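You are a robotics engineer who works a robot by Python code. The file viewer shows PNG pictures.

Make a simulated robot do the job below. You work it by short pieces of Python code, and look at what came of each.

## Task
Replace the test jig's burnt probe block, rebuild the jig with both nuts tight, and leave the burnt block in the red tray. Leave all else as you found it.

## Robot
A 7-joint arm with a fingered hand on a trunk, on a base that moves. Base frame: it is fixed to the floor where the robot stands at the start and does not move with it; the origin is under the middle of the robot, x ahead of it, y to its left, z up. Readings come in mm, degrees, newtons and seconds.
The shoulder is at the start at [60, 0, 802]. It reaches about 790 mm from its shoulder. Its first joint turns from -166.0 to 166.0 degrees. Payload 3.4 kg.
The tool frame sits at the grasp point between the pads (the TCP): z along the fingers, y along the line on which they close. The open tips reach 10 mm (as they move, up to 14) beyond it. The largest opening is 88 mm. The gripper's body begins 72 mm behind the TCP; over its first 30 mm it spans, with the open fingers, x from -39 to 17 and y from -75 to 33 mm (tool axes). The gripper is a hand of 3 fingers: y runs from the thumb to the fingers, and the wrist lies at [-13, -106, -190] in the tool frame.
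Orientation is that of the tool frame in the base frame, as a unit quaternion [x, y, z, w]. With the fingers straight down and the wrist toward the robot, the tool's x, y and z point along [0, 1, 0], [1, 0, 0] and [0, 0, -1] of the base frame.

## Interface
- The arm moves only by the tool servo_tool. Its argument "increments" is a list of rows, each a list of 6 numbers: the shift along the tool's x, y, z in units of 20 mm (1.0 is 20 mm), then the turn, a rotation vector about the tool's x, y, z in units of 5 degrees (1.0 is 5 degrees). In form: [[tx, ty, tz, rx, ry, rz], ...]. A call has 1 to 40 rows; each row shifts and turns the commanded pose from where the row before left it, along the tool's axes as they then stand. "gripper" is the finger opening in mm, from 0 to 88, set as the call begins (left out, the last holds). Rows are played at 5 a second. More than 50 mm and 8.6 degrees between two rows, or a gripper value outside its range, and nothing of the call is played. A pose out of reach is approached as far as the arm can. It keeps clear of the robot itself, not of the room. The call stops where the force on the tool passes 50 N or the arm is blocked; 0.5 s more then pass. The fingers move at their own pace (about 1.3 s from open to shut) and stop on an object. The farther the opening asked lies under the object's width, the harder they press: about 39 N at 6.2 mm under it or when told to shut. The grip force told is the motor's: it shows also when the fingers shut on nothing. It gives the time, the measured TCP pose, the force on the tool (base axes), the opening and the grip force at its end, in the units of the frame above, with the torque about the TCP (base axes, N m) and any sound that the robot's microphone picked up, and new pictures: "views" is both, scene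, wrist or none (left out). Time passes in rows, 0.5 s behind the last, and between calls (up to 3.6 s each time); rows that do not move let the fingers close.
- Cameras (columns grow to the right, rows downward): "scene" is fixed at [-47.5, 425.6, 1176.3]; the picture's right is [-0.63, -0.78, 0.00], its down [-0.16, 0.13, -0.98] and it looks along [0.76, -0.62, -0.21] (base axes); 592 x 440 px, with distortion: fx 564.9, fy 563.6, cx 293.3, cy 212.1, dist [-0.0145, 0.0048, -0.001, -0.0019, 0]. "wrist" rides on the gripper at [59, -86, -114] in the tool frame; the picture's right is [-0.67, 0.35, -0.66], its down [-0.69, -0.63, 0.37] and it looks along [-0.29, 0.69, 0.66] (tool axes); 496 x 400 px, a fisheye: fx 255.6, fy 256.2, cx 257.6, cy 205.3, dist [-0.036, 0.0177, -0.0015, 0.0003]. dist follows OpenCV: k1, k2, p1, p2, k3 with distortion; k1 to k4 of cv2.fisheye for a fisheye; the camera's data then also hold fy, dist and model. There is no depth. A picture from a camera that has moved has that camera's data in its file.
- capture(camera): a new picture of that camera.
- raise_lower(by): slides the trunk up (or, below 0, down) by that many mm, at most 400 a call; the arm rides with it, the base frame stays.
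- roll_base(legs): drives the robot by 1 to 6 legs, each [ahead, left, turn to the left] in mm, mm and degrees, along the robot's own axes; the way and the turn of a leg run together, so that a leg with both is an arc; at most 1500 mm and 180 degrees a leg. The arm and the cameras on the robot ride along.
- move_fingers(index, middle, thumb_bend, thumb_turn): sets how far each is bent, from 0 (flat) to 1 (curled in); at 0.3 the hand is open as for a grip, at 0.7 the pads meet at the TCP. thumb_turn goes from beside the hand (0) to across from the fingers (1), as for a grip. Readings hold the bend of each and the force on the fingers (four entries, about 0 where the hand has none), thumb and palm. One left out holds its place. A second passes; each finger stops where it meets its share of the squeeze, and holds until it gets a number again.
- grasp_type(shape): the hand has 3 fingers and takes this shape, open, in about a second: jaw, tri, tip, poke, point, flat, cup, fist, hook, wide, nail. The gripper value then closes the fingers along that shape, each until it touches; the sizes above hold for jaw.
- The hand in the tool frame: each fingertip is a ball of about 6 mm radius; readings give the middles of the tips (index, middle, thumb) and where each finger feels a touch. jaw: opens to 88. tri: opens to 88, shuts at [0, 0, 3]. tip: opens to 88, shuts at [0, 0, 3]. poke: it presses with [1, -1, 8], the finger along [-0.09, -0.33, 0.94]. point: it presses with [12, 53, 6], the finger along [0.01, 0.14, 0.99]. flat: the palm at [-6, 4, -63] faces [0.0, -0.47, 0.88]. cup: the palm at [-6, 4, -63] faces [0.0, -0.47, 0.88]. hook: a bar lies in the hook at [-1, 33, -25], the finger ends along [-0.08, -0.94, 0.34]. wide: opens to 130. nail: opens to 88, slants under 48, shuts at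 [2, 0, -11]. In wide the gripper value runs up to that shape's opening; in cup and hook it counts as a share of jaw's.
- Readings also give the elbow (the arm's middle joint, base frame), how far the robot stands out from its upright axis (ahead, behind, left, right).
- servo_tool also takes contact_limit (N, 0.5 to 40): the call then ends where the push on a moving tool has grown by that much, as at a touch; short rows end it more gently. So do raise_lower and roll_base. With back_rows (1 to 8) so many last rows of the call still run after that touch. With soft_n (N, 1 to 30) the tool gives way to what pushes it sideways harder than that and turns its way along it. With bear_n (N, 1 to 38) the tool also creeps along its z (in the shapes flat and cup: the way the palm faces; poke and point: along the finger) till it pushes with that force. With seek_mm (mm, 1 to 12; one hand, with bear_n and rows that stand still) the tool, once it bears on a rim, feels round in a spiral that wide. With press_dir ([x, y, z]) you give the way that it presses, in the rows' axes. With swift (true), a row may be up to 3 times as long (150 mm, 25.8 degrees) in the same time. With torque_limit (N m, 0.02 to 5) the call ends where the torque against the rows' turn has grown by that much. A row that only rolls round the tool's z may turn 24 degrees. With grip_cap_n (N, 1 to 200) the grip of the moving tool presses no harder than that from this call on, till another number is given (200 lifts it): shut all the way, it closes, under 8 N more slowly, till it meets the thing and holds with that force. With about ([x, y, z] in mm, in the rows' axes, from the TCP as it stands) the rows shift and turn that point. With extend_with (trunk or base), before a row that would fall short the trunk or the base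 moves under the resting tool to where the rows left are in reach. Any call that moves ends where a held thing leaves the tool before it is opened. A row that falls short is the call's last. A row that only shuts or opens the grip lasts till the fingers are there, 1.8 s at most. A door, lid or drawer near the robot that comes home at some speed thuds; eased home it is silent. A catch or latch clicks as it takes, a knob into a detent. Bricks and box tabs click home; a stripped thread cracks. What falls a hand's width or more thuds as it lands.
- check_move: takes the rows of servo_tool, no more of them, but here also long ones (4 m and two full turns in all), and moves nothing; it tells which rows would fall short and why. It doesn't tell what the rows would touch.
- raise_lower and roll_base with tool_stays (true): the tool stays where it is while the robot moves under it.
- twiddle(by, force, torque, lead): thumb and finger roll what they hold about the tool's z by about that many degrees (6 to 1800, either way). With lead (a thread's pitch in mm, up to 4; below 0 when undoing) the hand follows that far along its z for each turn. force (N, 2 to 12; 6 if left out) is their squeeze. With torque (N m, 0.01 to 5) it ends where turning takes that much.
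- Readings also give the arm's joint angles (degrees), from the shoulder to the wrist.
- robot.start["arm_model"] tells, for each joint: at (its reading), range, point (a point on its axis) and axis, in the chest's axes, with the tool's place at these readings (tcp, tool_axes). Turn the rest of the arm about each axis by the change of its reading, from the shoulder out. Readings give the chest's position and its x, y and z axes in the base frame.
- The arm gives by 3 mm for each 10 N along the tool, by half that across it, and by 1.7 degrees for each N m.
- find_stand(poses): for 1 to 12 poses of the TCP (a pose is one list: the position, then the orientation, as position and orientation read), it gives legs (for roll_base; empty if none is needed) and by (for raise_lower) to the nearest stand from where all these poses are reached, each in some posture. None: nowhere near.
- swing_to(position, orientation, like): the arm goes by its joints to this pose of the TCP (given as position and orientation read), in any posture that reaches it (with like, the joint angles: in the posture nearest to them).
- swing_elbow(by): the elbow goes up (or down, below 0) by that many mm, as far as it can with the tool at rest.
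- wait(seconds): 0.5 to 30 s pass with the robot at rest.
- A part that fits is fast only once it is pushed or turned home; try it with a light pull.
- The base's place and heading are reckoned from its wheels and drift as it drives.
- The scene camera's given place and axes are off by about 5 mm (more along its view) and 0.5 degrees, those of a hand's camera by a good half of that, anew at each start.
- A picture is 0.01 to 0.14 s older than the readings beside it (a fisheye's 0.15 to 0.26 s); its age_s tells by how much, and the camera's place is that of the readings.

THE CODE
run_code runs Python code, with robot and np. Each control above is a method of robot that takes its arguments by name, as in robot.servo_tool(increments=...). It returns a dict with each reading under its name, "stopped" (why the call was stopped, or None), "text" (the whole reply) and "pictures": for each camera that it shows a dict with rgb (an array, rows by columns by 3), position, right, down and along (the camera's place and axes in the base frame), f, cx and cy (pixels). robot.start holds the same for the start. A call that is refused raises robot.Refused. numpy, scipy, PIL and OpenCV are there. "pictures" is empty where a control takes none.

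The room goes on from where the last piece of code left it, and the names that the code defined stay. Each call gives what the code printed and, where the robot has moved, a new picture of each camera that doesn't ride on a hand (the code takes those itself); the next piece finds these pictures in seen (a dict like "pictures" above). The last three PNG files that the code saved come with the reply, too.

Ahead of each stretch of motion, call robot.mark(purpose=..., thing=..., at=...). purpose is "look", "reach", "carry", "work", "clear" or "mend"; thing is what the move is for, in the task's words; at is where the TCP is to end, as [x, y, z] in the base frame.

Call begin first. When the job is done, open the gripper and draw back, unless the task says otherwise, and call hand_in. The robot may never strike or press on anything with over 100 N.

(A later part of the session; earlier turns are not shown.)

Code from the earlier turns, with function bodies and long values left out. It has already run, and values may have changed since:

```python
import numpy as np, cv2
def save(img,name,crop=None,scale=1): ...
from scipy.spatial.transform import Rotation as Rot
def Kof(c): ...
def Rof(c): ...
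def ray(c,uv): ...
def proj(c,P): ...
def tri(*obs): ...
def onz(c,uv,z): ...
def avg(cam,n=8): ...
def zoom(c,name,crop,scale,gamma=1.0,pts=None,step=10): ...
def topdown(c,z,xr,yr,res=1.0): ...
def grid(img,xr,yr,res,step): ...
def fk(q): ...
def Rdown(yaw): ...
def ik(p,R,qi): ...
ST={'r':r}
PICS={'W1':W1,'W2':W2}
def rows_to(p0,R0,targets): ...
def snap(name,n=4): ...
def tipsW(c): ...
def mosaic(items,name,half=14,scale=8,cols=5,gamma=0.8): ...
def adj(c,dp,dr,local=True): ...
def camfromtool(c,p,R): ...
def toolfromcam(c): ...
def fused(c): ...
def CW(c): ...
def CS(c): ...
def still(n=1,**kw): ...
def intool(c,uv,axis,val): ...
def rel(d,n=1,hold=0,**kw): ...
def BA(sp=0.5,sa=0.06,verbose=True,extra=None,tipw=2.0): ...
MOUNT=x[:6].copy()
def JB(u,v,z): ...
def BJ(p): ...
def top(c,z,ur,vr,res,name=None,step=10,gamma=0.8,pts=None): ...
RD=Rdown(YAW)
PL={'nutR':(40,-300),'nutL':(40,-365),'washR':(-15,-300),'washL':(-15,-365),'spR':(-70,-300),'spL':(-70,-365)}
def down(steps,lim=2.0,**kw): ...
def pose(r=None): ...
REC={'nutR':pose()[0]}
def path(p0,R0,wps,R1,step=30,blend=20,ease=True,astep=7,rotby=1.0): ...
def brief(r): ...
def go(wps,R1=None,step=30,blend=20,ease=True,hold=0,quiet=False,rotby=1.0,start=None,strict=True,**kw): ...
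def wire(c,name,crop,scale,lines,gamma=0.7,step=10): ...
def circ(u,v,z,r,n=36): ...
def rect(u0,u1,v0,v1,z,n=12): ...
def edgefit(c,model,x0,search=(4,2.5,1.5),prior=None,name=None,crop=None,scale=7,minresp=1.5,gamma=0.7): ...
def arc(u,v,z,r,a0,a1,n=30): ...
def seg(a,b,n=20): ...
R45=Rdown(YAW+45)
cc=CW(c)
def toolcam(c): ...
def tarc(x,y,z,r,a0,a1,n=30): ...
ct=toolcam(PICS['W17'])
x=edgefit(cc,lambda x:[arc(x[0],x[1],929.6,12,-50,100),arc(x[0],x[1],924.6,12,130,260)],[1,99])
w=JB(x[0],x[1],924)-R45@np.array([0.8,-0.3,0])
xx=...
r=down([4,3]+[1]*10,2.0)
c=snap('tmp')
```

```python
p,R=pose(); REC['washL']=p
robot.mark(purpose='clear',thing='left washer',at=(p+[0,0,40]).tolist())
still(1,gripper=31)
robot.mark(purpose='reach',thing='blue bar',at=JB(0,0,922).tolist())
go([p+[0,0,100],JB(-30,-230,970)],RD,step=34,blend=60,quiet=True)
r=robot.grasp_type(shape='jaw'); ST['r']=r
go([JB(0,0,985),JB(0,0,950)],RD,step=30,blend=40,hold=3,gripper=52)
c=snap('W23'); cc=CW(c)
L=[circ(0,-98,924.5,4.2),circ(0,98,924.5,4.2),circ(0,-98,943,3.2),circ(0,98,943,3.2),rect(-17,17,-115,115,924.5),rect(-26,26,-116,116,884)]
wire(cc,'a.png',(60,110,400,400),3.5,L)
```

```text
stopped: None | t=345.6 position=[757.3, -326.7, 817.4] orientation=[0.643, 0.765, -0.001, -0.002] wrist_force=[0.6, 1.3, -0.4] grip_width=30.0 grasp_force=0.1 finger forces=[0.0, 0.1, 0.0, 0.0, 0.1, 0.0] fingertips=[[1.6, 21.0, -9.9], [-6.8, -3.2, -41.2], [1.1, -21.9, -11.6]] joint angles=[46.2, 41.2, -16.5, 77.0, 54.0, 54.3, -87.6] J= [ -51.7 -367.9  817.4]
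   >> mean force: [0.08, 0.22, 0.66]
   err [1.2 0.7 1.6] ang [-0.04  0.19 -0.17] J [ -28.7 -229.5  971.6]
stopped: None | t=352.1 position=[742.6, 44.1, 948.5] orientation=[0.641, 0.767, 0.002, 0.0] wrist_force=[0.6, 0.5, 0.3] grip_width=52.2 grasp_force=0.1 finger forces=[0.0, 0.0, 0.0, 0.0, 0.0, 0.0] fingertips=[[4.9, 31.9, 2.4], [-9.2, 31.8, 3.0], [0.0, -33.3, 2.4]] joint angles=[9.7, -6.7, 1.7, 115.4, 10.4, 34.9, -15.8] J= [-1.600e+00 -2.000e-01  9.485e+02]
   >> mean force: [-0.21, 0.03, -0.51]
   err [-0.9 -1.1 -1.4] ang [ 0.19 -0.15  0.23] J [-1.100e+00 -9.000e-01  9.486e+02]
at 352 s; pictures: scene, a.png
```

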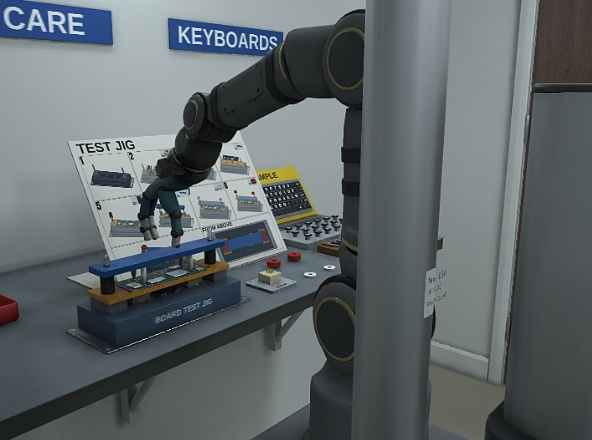

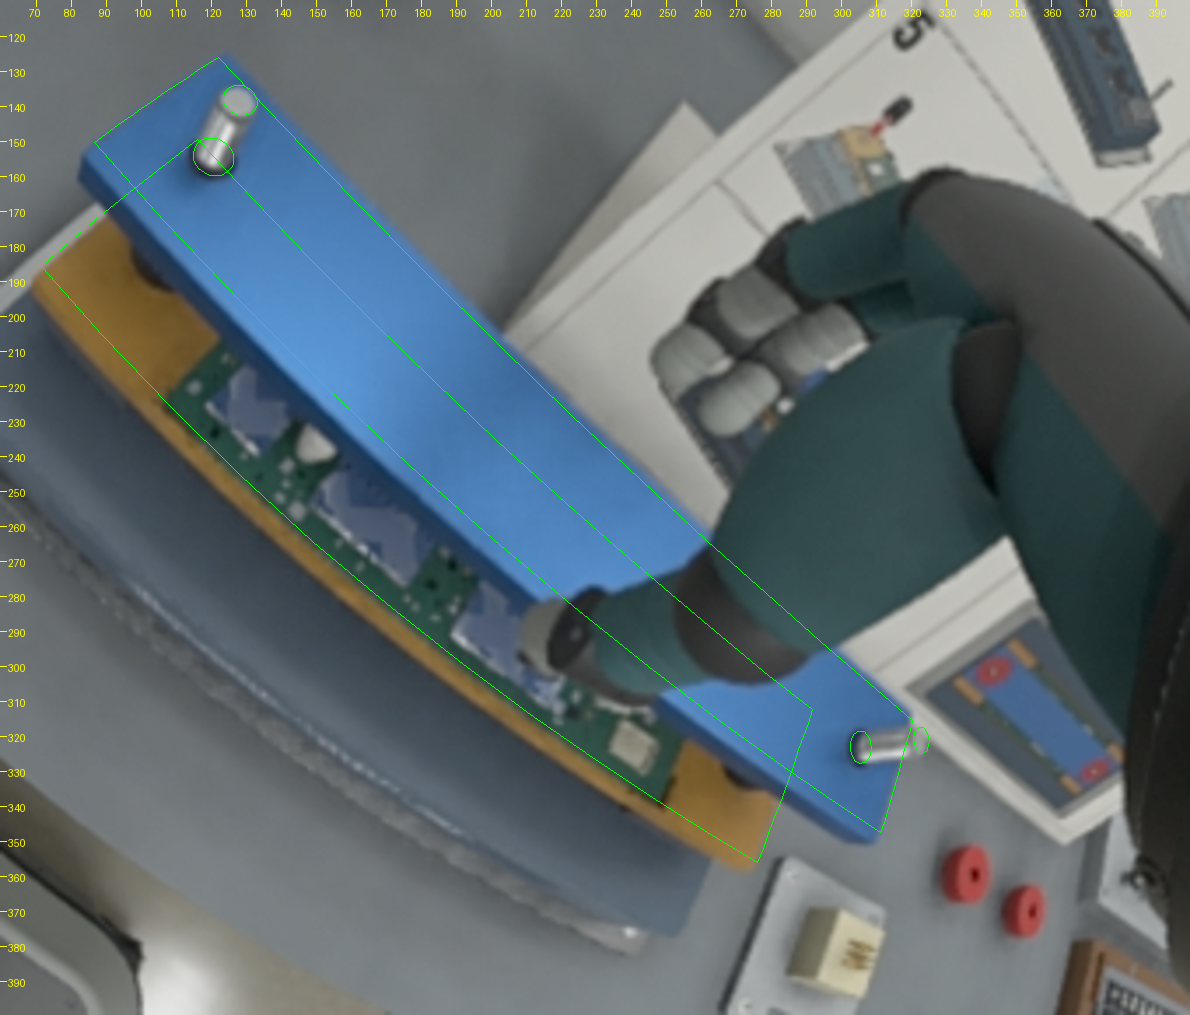

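```python
def xf(P,u,v,yaw):
    P=np.array(P,float); c,s=np.cos(np.radians(yaw)),np.sin(np.radians(yaw))
    return JB(u+c*P[:,0]-s*P[:,1],v+s*P[:,0]+c*P[:,1],P[:,2]).T
def lseg(a,b,n=20):
    t=np.linspace(0,1,n)[:,None]; return np.array(a,float)*(1-t)+np.array(b,float)*t
def larc(u,v,z,r,a0,a1,n=20): return tarc(u,v,z,r,a0,a1,n)
def barmodel(x):
    u,v,yaw,hw,hl,th=x; z=924.6
    return [xf(P,u,v,yaw) for P in [lseg((hw,110,z),(hw,0,z)),lseg((hw,-75,z),(hw,-108,z),8),lseg((-hw,110,z),(-hw,5,z)),lseg((-hw,-50,z),(-hw,-110,z)),lseg((-hw,110,z-th),(-hw,5,z-th)),lseg((-hw,-50,z-th),(-hw,-110,z-th)),lseg((-14,hl,z),(14,hl,z),10),lseg((-14,-hl,z),(5,-hl,z),10)]]
xb=edgefit(cc,barmodel,[0,0,0,17,116,10],name='a.png')
w=JB(xb[0],xb[1],923)
go([[w[0],w[1],938],w],RD,step=10,hold=0)
r=still(3,gripper=0,grip_cap_n=14)
c=snap('W24'); wire(CW(c),'b.png',(60,70,400,360),3.5,barmodel(xb))
```

```text
fit [-8.0000e-01  2.6000e-01 -1.1000e-01  1.9890e+01  1.1452e+02 -1.0000e-02] n 124 / 128 med 0.08
stopped: None | t=353.8 position=[742.4, 45.9, 923.4] orientation=[0.644, 0.765, 0.002, 0.0] wrist_force=[-0.1, -0.3, 0.1] grip_width=52.2 grasp_force=0.1 finger forces=[0.0, 0.0, 0.0, 0.1, 0.0, 0.1] fingertips=[[4.9, 31.9, 2.4], [-9.2, 31.8, 3.0], [0.0, -33.3, 2.4]] joint angles=[9.5, -5.4, 1.9, 118.7, 10.5, 30.3, -15.6] J= [ -1.5   1.6 923.4]
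   err [-0.4  0.5  0.7] ang [ 0.16 -0.15 -0.24] J [-1.100e+00  9.000e-01  9.237e+02]
stopped: None | t=355.5 position=[742.7, 46.4, 923.0] orientation=[0.644, 0.765, 0.002, 0.0] wrist_force=[0.4, 0.6, -0.3] grip_width=33.4 grasp_force=13.9 finger forces=[8.2, 5.5, 0.0, 0.1, 12.6, 0.0] fingertips=[[4.7, 23.4, 2.1], [-9.8, 22.5, 3.5], [0.5, -24.1, 2.7]] joint angles=[9.4, -5.4, 1.9, 118.7, 10.5, 30.2, -15.7] J= [ -1.2   2.  923. ]
   >> mean force: [0.73, 0.17, 0.05]
   >> touch: [[5.2, 19.5, 3.2], [-11.3, 18.6, 2.8], [-0.5, -21.7, 2.5]]
at 356 s; pictures: scene, a.png, b.png
```

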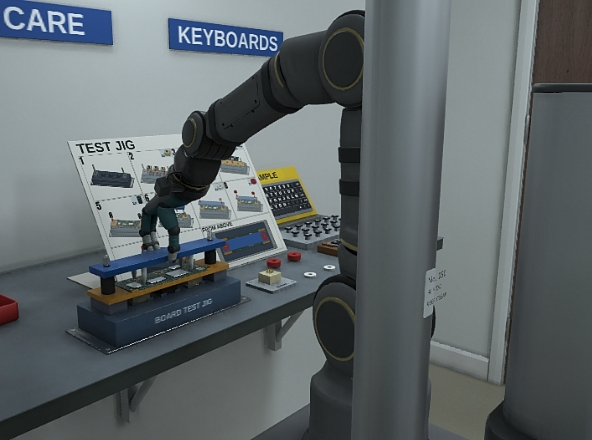

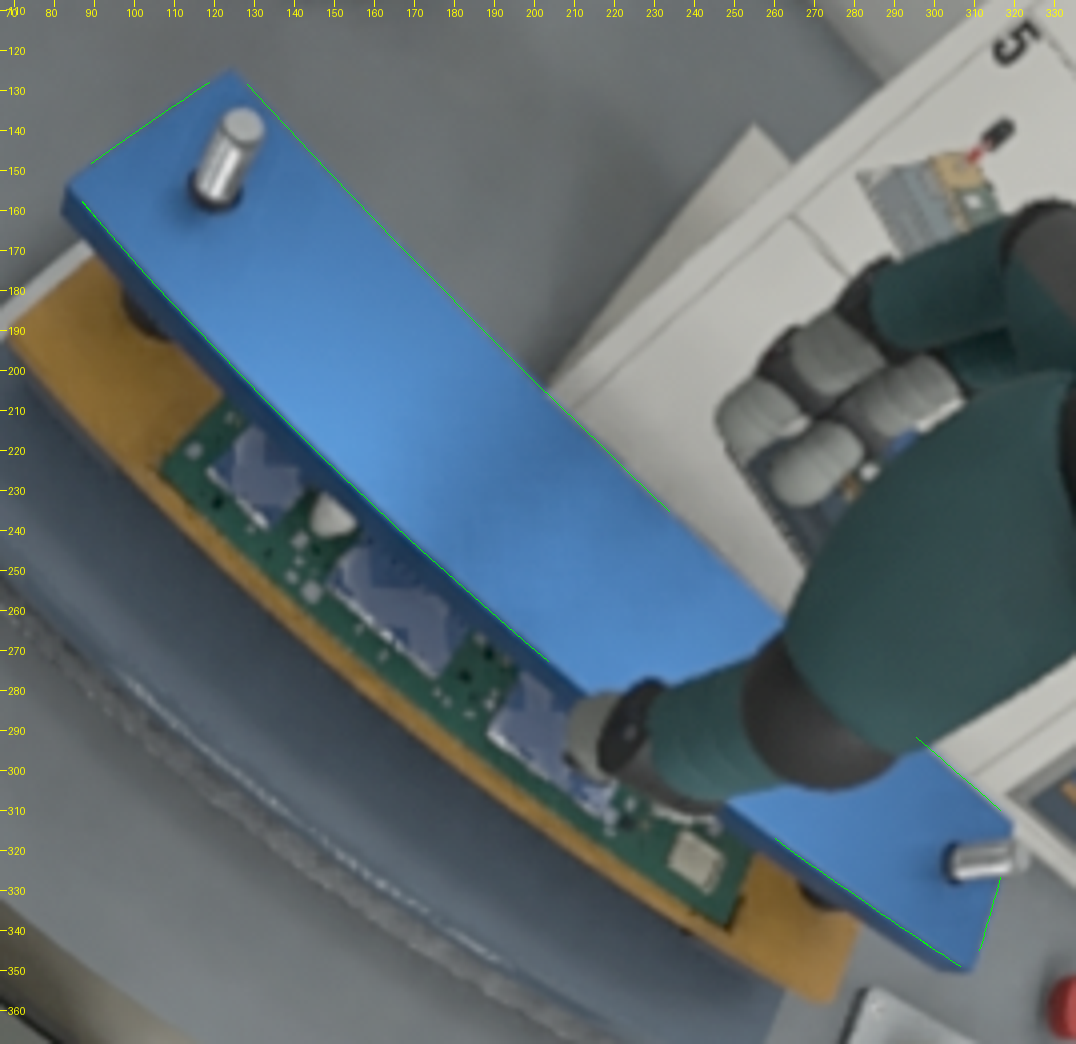

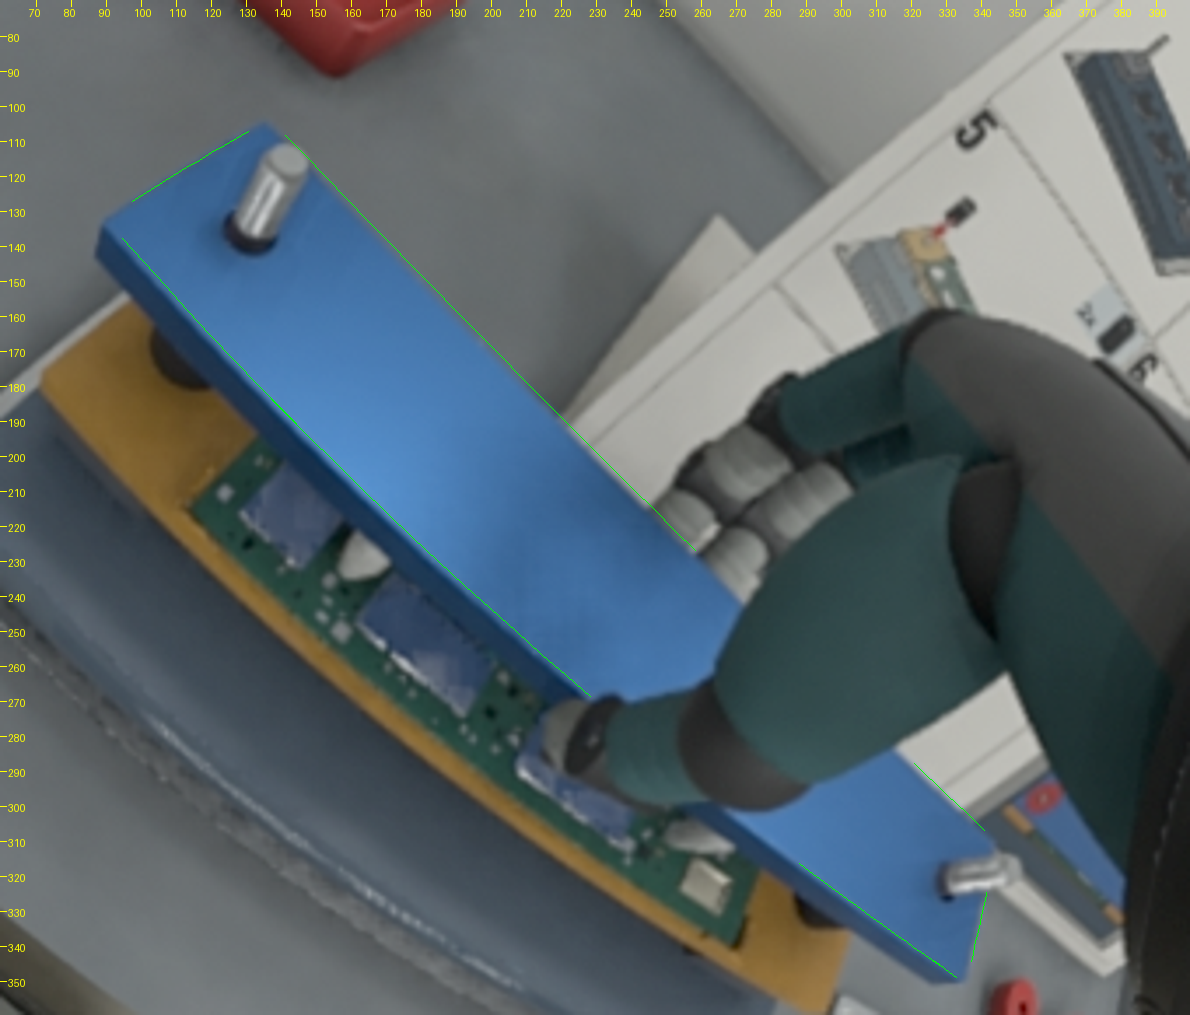

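```python
PL['bar']=(85,300)
robot.mark(purpose='carry',thing='blue bar',at=JB(*PL['bar'],856).tolist())
r=robot.servo_tool(increments=[[0,0,-s/20,0,0,0] for s in [2,3,4,5,5,5,5,5]]+[[0.]*6]*2,contact_limit=7); ST['r']=r; brief(r); print(r['wrist_torque'])
c=snap('W25'); wire(CW(c),'b.png',(60,70,400,360),3.5,[circ(0,-98,943,3.2),circ(0,98,943,3.2)])
S6=avg('scene'); zoom(S6,'c.png',(75,195,245,325),7,0.7)
```

```text
stopped: None | t=357.7 position=[742.9, 47.0, 958.4] orientation=[0.644, 0.765, 0.002, -0.001] wrist_force=[1.1, -1.7, -4.5] grip_width=32.9 grasp_force=13.9 finger forces=[8.7, 5.0, 0.1, 0.0, 13.7, 0.1] fingertips=[[5.0, 21.7, 2.7], [-9.8, 22.5, 3.5], [0.1, -24.7, 3.5]] joint angles=[9.6, -7.3, 2.2, 114.1, 8.8, 36.7, -13.4] J= [-8.000e-01  2.600e+00  9.584e+02]
   >> mean force: [0.2, -1.94, -2.68]
   >> touch: [[4.9, 19.0, 2.6], [-9.5, 19.1, 2.8], [0.3, -21.1, 3.6]]
[0.01, 0.03, -0.01]
at 358 s; pictures: scene, b.png, c.png
```

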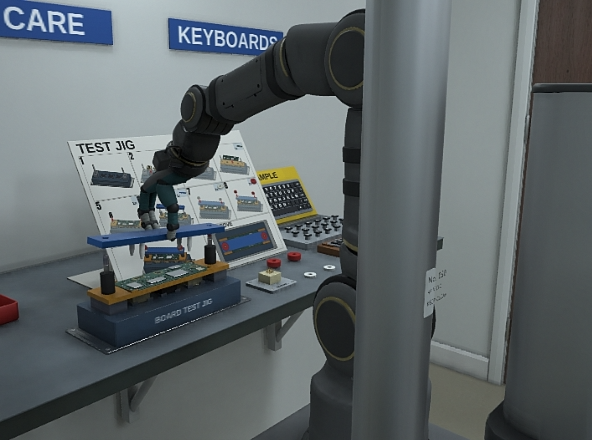

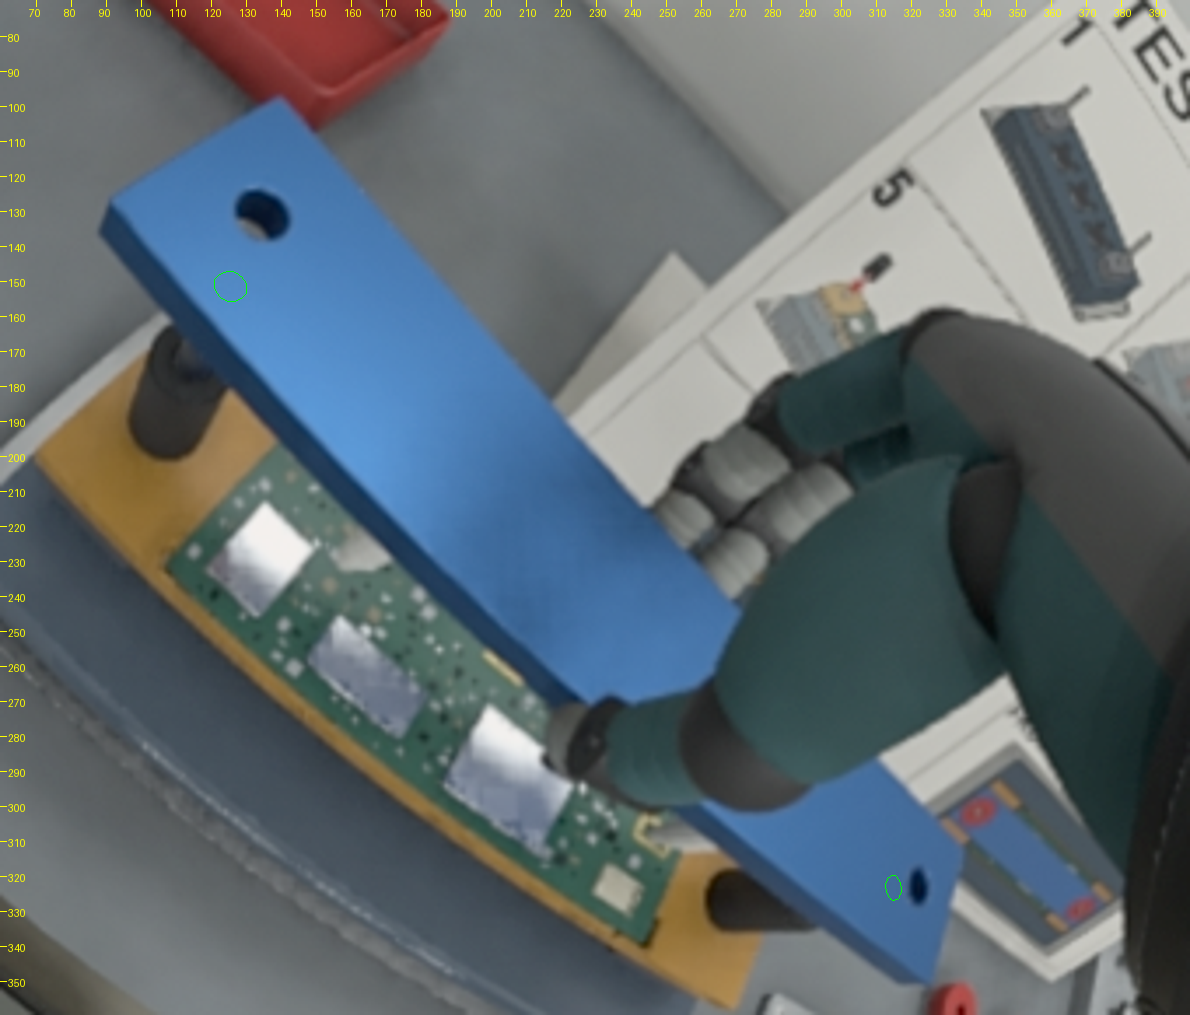

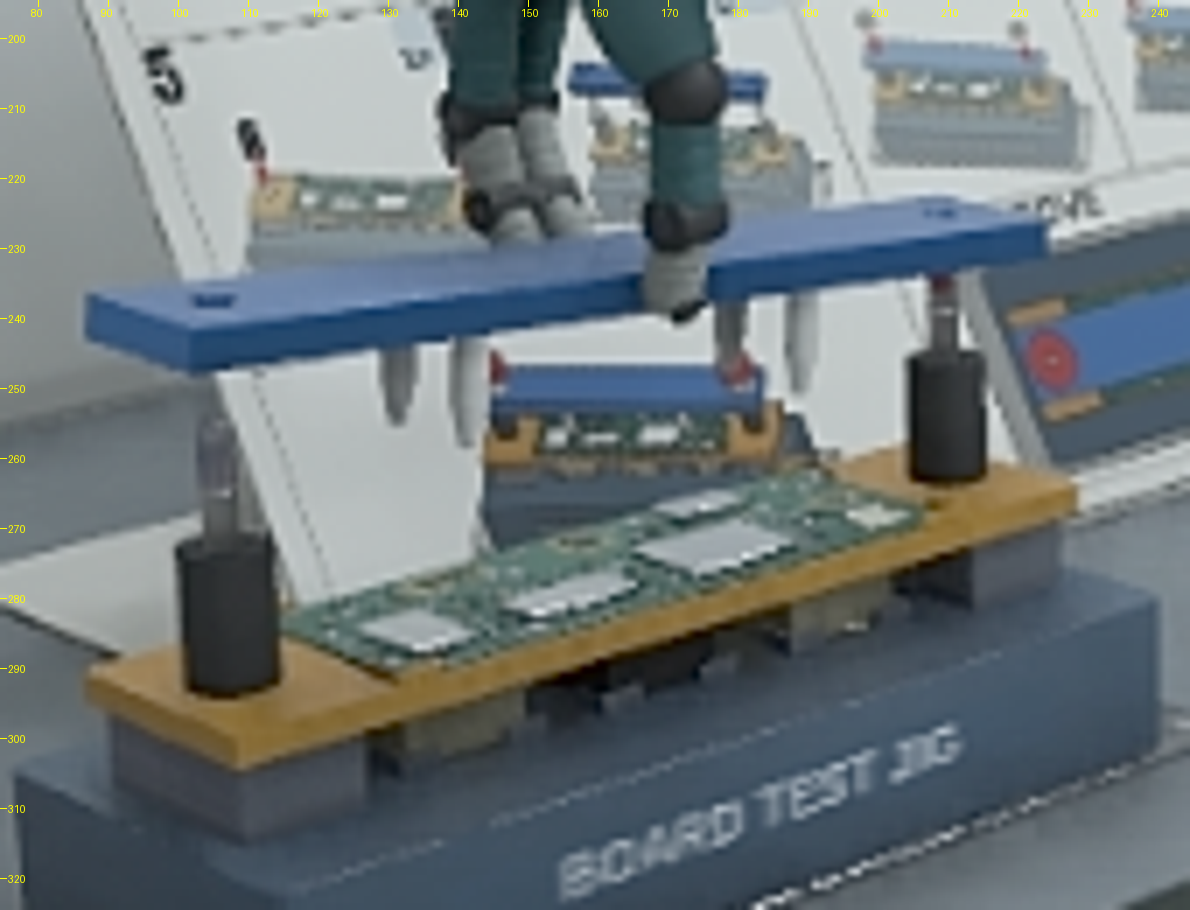

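```python
def T6(P,x): return Rot.from_rotvec(np.radians(x[3:6])).apply(P)+np.array(x[:3])
# bar in the tool frame: local x along the bar, y across, z down; origin = middle of top face
def barT(x,hw=20,hl=114.8,th=10,rh=4.4):
    return [T6(P,x) for P in [lseg((110,hw,0),(12,hw,0)),lseg((-92,hw,0),(-110,hw,0),8),lseg((110,-hw,0),(12,-hw,0)),lseg((-55,-hw,0),(-110,-hw,0)),lseg((hl,-16,0),(hl,16,0),12),lseg((-hl,-16,0),(-hl,16,0),12),tarc(98,0,0,rh,0,360,24),tarc(-98,0,0,rh,0,360,16)]]
x24=edgefit(toolcam(PICS['W24']),lambda x:barT(x)[:6],[-1,-1,-1.6,0,0,0],prior=[5,.5,3,1,3,3])
x25=edgefit(toolcam(PICS['W25']),barT,[-1,-1,-1.6,0,4.5,0],search=(5,3,1.5),prior=[5,.5,3,1,5,3],name='a.png')
p,R=fused(PICS['W25']); print(BJ(p+T6([[98,0,10],[-98,0,10]],x25)@R.T))
```

```text
fit [-1.18 -0.49 -0.77  0.48  0.1  -0.35] n 90 / 92 med 0.08
   fit [-2.35 -1.16 -0.29  0.36  4.84 -0.88] n 128 / 132 med 0.12
[[-3.100e+00  9.800e+01  9.578e+02]
 [-8.000e-01 -9.720e+01  9.407e+02]]
at 358 s; pictures: a.png
```

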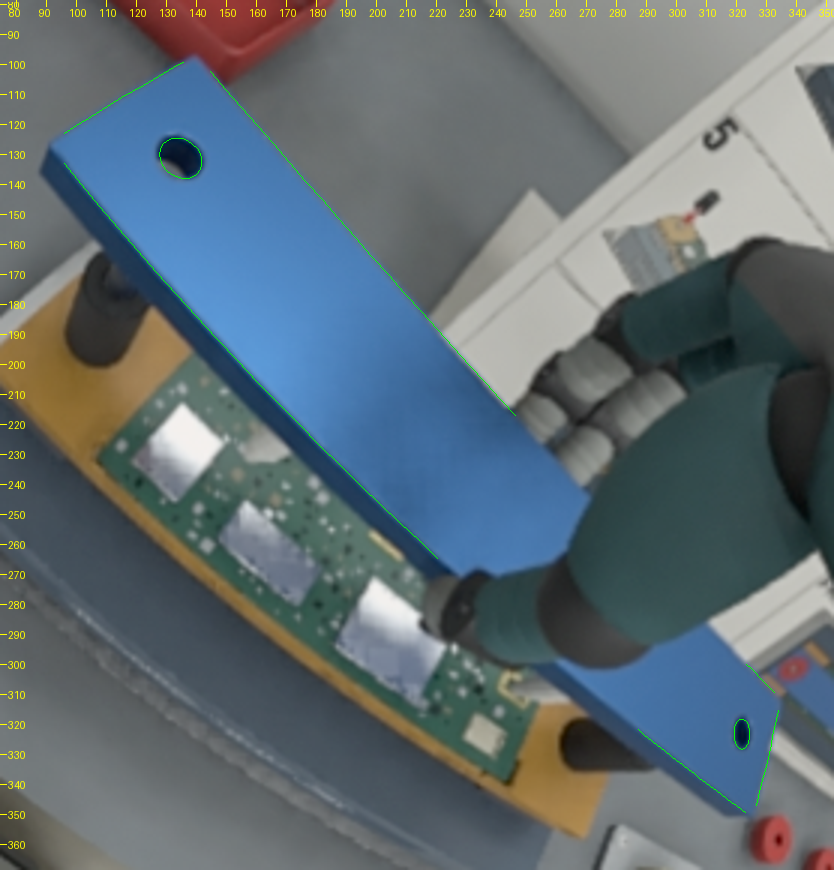

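```python
rows=[[-1.0/20,0,-0.5/20,0,-0.5/5,0],[-0.5/20,0,-2/20,0,-1/5,0],[0,0,-3/20,0,-1/5,0],[0,0,-5/20,0,-0.5/5,0]]+[[0.]*6]*3
r=robot.servo_tool(increments=rows); ST['r']=r; brief(r); print(r['wrist_torque'])
c=snap('W26')
x26=edgefit(toolcam(c),barT,x25,search=(6,4,3,1.5),prior=[5,.5,3,1,5,3],name='a.png')
p,R=fused(c); print(BJ(p+T6([[98,0,10],[-98,0,10]],x26)@R.T))
S6=avg('scene'); zoom(S6,'c.png',(75,195,245,325),7,0.7)
```

```text
stopped: None | t=359.2 position=[742.0, 44.6, 968.5] orientation=[0.644, 0.764, -0.015, 0.021] wrist_force=[0.4, 0.3, -1.8] grip_width=32.9 grasp_force=14.9 finger forces=[8.6, 5.0, 0.0, 0.1, 13.7, 0.1] fingertips=[[5.0, 21.7, 2.7], [-9.8, 22.5, 3.5], [0.1, -24.7, 3.5]] joint angles=[9.9, -8.2, 3.9, 113.0, 3.6, 38.0, -9.8] J= [-2.200e+00  4.000e-01  9.685e+02]
   >> mean force: [0.3, 0.04, -2.62]
   >> touch: [[4.9, 18.6, 3.4], [-9.6, 19.7, 3.7], [0.2, -21.3, 2.7]]
[0.01, -0.02, -0.02]
   fit [ 0.65  2.15  4.47 -2.5   0.28 -0.38] n 102 / 132 med 0.1
[[ 7.000e-01  9.810e+01  9.493e+02]
 [ 1.100e+00 -9.770e+01  9.586e+02]]
at 359 s; pictures: scene, a.png, c.png
```

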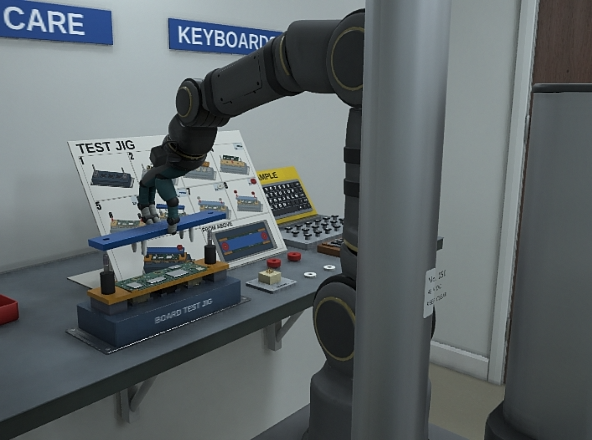

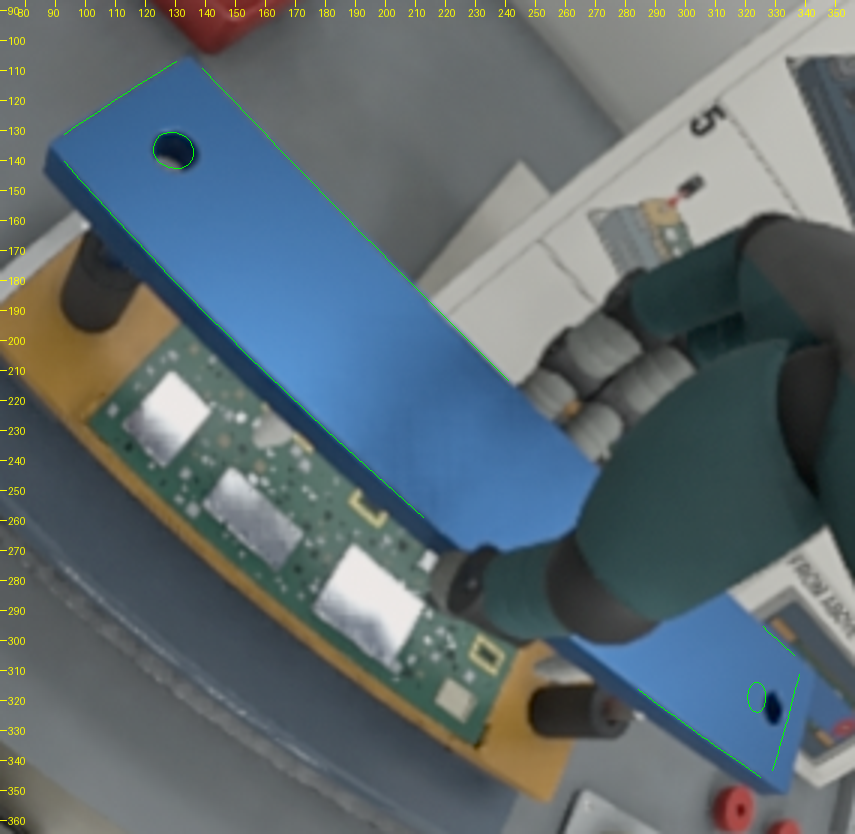

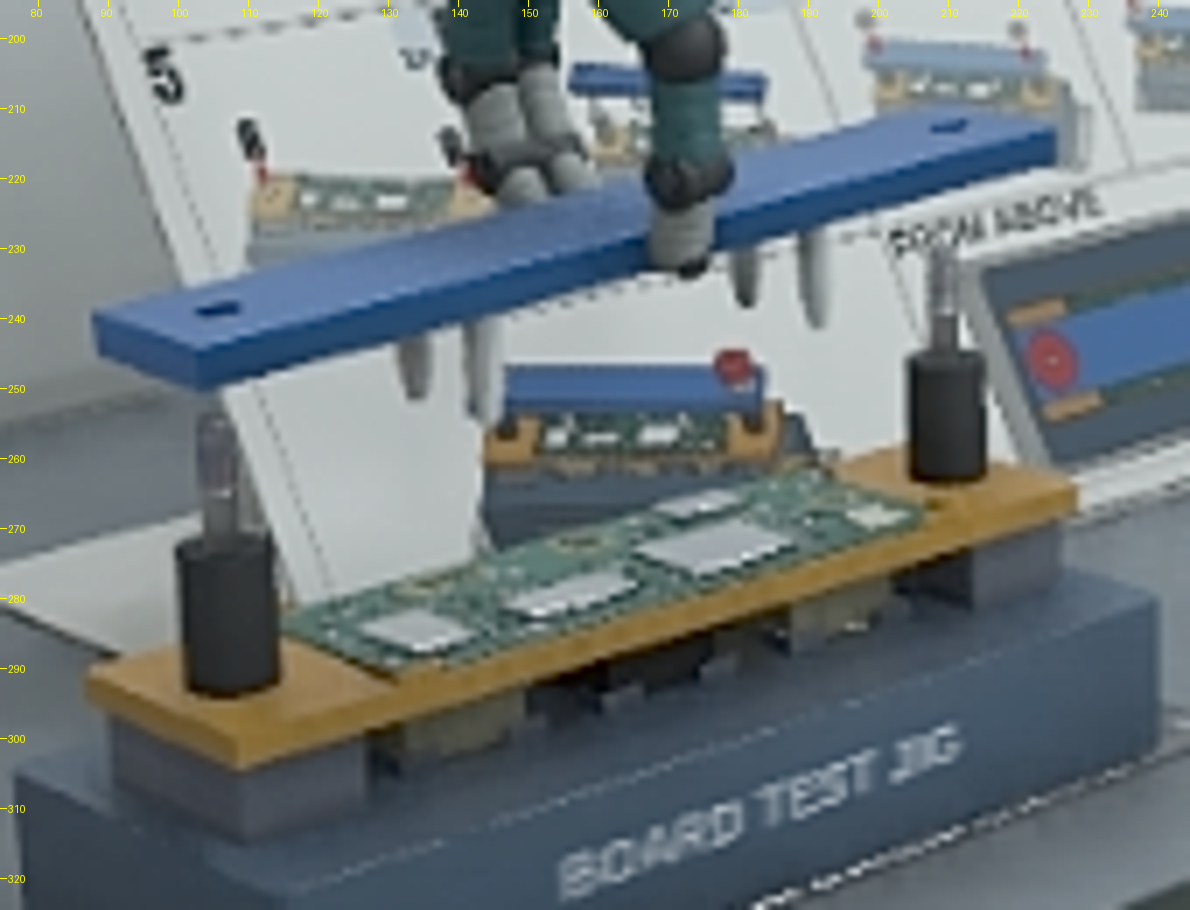

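```python
x26=edgefit(toolcam(c),barT,x24,search=(4,3,1.5),prior=[5,.5,3,1,5,3])
p,R=pose()
go([JB(0,0,1010),JB(*PL['bar'],1000),JB(*PL['bar'],872)],RD,step=26,blend=45,rotby=0.15,hold=2)
c=snap('W27'); x27=edgefit(toolcam(c),barT,x26,search=(4,3,1.5),prior=[5,.5,3,1,5,3],name='a.png',crop=(20,20,420,400))
S6=avg('scene'); zoom(S6,'c.png',(0,215,170,345),7,0.7)
```

```text
fit [-0.44 -0.66  0.3  -0.53 -0.58  0.09] n 125 / 132 med 0.11
stopped: None | t=364.1 position=[775.4, 354.5, 870.2] orientation=[0.641, 0.767, -0.001, 0.002] wrist_force=[-0.4, -0.5, -2.4] grip_width=33.0 grasp_force=14.0 finger forces=[8.4, 4.9, 0.0, 0.0, 13.3, 0.0] fingertips=[[5.0, 21.7, 2.7], [-9.8, 22.5, 3.5], [0.1, -24.7, 3.5]] joint angles=[-23.3, 32.2, 14.9, 80.9, -42.0, 42.3, 57.8] J= [ 84.7 299.7 870.2]
   >> mean force: [0.07, -0.32, -2.66]
   >> touch: [[4.5, 18.9, 2.6], [-9.9, 18.5, 3.6], [0.0, -21.3, 3.6]]
   err [ 0.3 -0.8 -2. ] ang [-0.22 -0.12  0.23] J [ 85.1 299.2 870. ]
   fit [-1.31 -1.06  0.13  0.17  0.41 -0.22] n 128 / 132 med 0.1
at 364 s; pictures: scene, a.png, c.png
```

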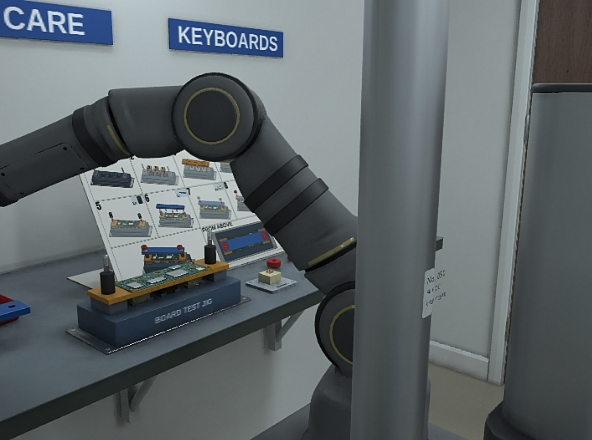

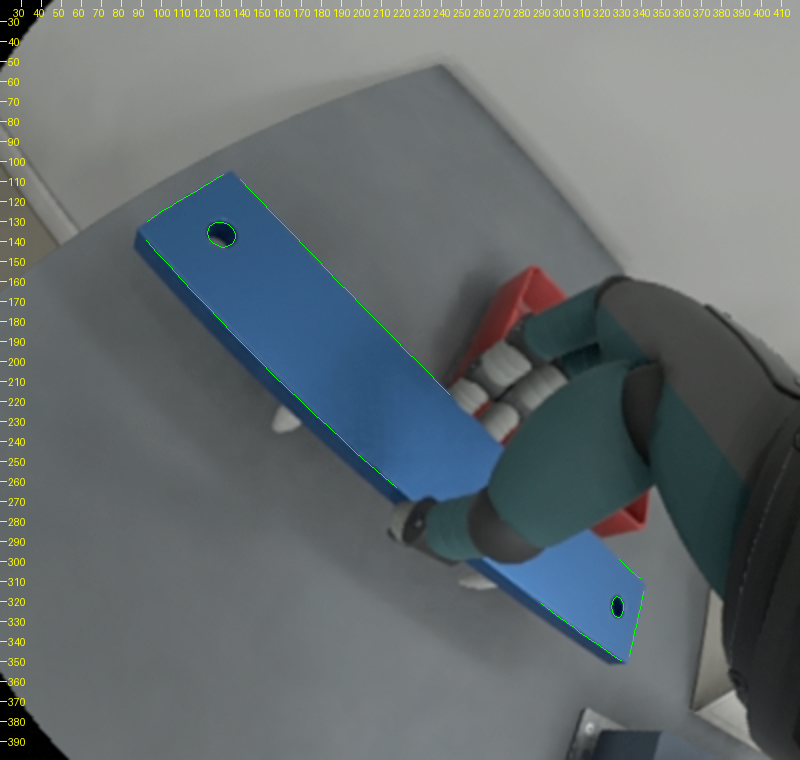

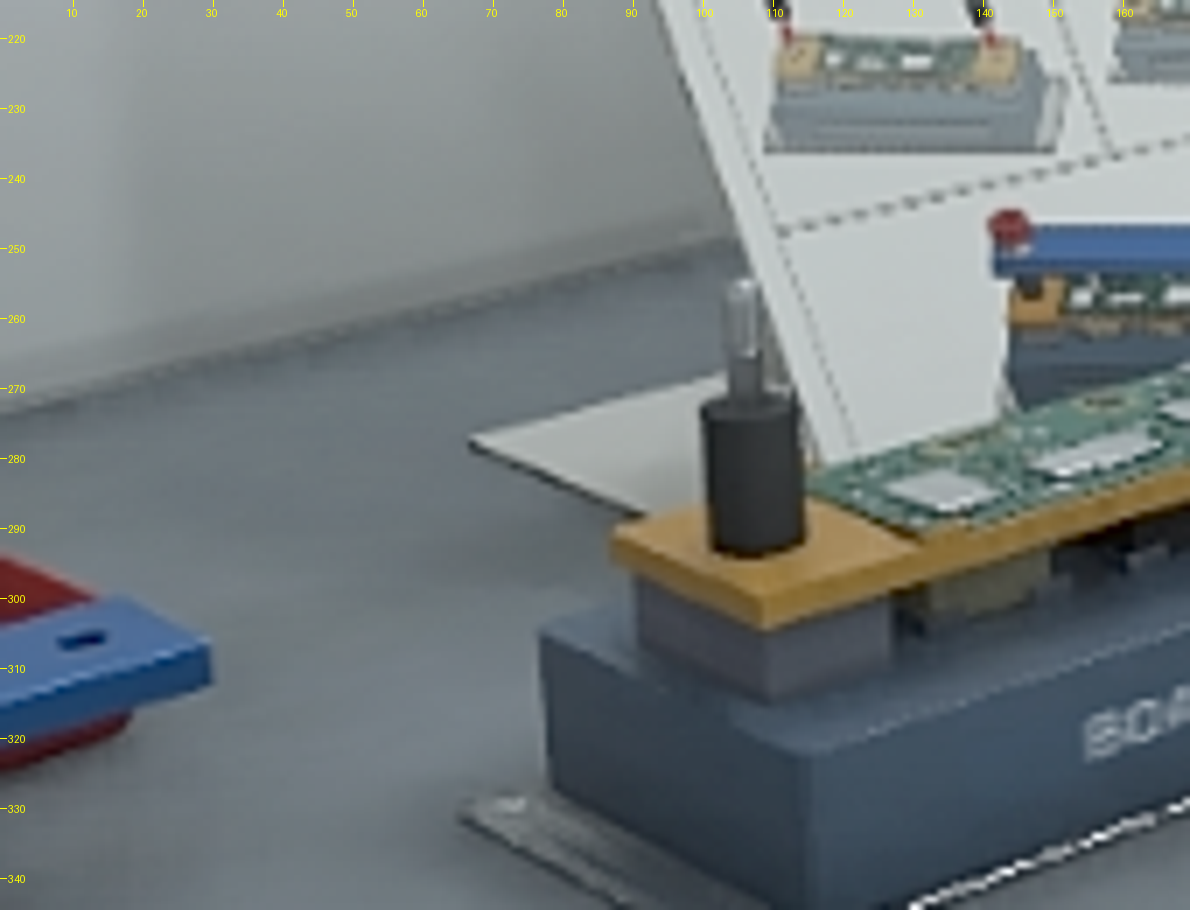

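```python
r=down([4,4,2]+[1]*12,3.5)
assert r['stopped']
p,R=pose(); REC['bar']=p; print(BJ(p))
robot.mark(purpose='clear',thing='blue bar',at=(p+[0,0,40]).tolist())
still(2,gripper=54)
c=snap('W28'); x28=edgefit(toolcam(c),barT,x27,search=(4,3,1.5),prior=[5,1,3,1,5,3],name='a.png',crop=(20,20,420,400))
```

```text
stopped: stopped in row 14: the force on the tool changed by as much as was asked; the commanded pose now lies on the row's line, as far along as the tool got | t=367.3 position=[774.9, 355.1, 852.9] orientation=[0.64, 0.768, -0.001, 0.002] wrist_force=[0.3, 1.2, -0.4] grip_width=33.4 grasp_force=13.8 finger forces=[9.0, 5.3, 0.0, 0.0, 13.3, 0.0] fingertips=[[5.0, 21.7, 2.7], [-9.8, 22.5, 3.5], [0.1, -24.7, 3.5]] joint angles=[-24.1, 33.1, 13.8, 82.4, -43.3, 40.2, 59.8] J= [ 84.3 300.4 852.9]
   >> touch: [[5.7, 19.6, 3.1], [-10.1, 19.4, 2.4], [-0.6, -21.1, 3.0]]
[ 84.1 300.3 853.3]
stopped: None | t=368.7 position=[772.9, 356.6, 853.7] orientation=[0.64, 0.768, -0.001, 0.002] wrist_force=[0.1, -0.6, -0.5] grip_width=55.3 grasp_force=0.0 finger forces=[0.1, 0.0, 0.1, 0.1, 0.0, 0.0] fingertips=[[4.8, 32.7, 4.2], [-9.5, 33.6, 3.2], [-0.1, -34.4, 2.8]] joint angles=[-24.2, 33.3, 13.7, 82.2, -43.4, 40.2, 59.9] J= [ 82.6 302.2 853.7]
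   >> mean force: [0.19, 0.51, 0.15]
   fit [-1.81 -0.84 -0.44  0.39  0.36 -0.19] n 128 / 132 med 0.1
at 369 s; pictures: scene, a.png
```

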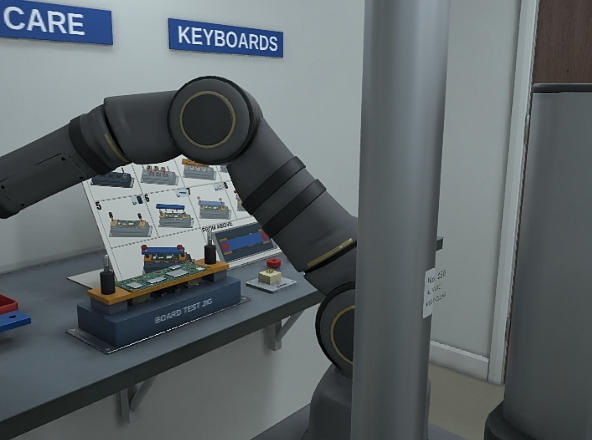

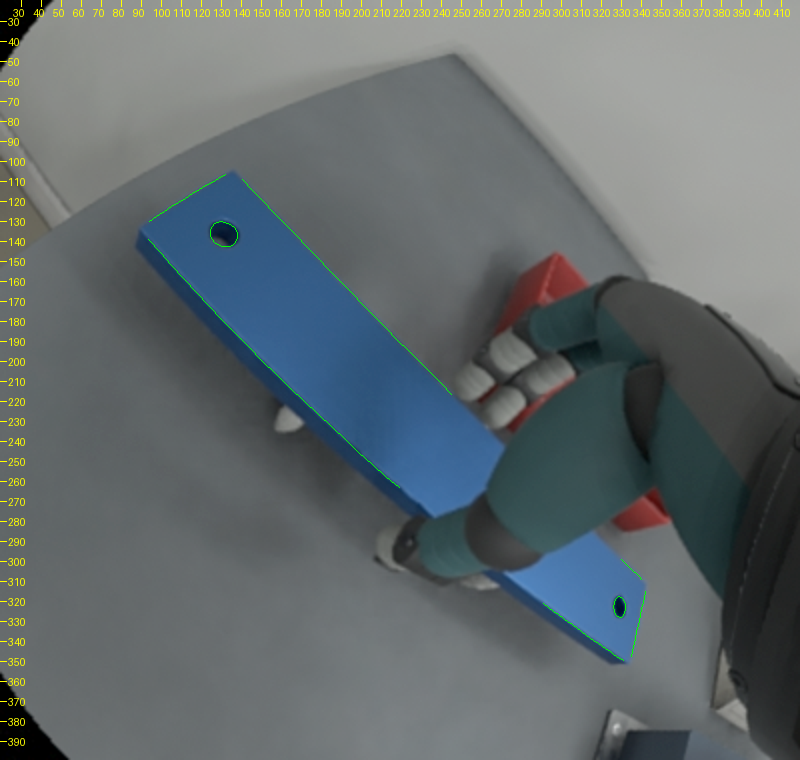

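```python
PL.update(spL=(150,100),spR=(48,-240))
p,R=pose()
robot.mark(purpose='reach',thing='left spacer',at=JB(0,98,911).tolist())
go([p+[0,0,70],JB(35,180,975)],RD,step=30,blend=40,quiet=True)
r=robot.grasp_type(shape='tri'); ST['r']=r; brief(r)
go([JB(0,98,975),JB(0,98,935)],RD,step=24,blend=30,hold=3,gripper=40)
c=snap('W29'); cc=CW(c)
L=[circ(0,98,914.6,10),circ(0,98,884,10),circ(0,98,943,3.3),rect(-26,26,-116,116,884)]
wire(cc,'a.png',(120,170,330,340),6,L)
zoom(c,'b.png',(0,0,496,400),2.5,0.8,step=20)
```

```text
err [ 1.5 -2.7  0.1] ang [ 0.05  0.08 -0.19] J [ 36.  177.  975.1]
stopped: None | t=372.1 position=[748.7, 225.3, 975.5] orientation=[0.644, 0.765, 0.0, -0.001] wrist_force=[0.4, 0.6, -0.3] grip_width=80.9 grasp_force=0.1 finger forces=[0.0, 0.1, 0.0, 0.0, 0.0, 0.0] fingertips=[[7.2, 48.7, 2.2], [-8.3, 48.6, 2.2], [-0.1, -50.1, 1.1]] joint angles=[-6.3, 4.9, 16.6, 97.8, -20.4, 44.2, 32.1] J= [ 35.9 177.2 975.5]
stopped: None | t=374.4 position=[725.9, 143.7, 935.2] orientation=[0.644, 0.765, 0.0, -0.001] wrist_force=[0.4, 0.3, -0.1] grip_width=39.0 grasp_force=0.1 finger forces=[0.1, 0.0, 0.0, 0.0, 0.0, 0.0] fingertips=[[6.7, 25.1, 3.0], [-6.5, 26.3, 3.7], [0.1, -26.8, 2.6]] joint angles=[-0.4, -5.8, 9.9, 116.8, -8.7, 32.8, 15.6] J= [-8.000e-01  1.008e+02  9.352e+02]
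   >> mean force: [0.45, 0.08, 0.04]
   err [-1.1  1.6 -0.1] ang [ 0.05  0.11 -0.18] J [-8.000e-01  9.970e+01  9.349e+02]
at 374 s; pictures: scene, a.png, b.png
```

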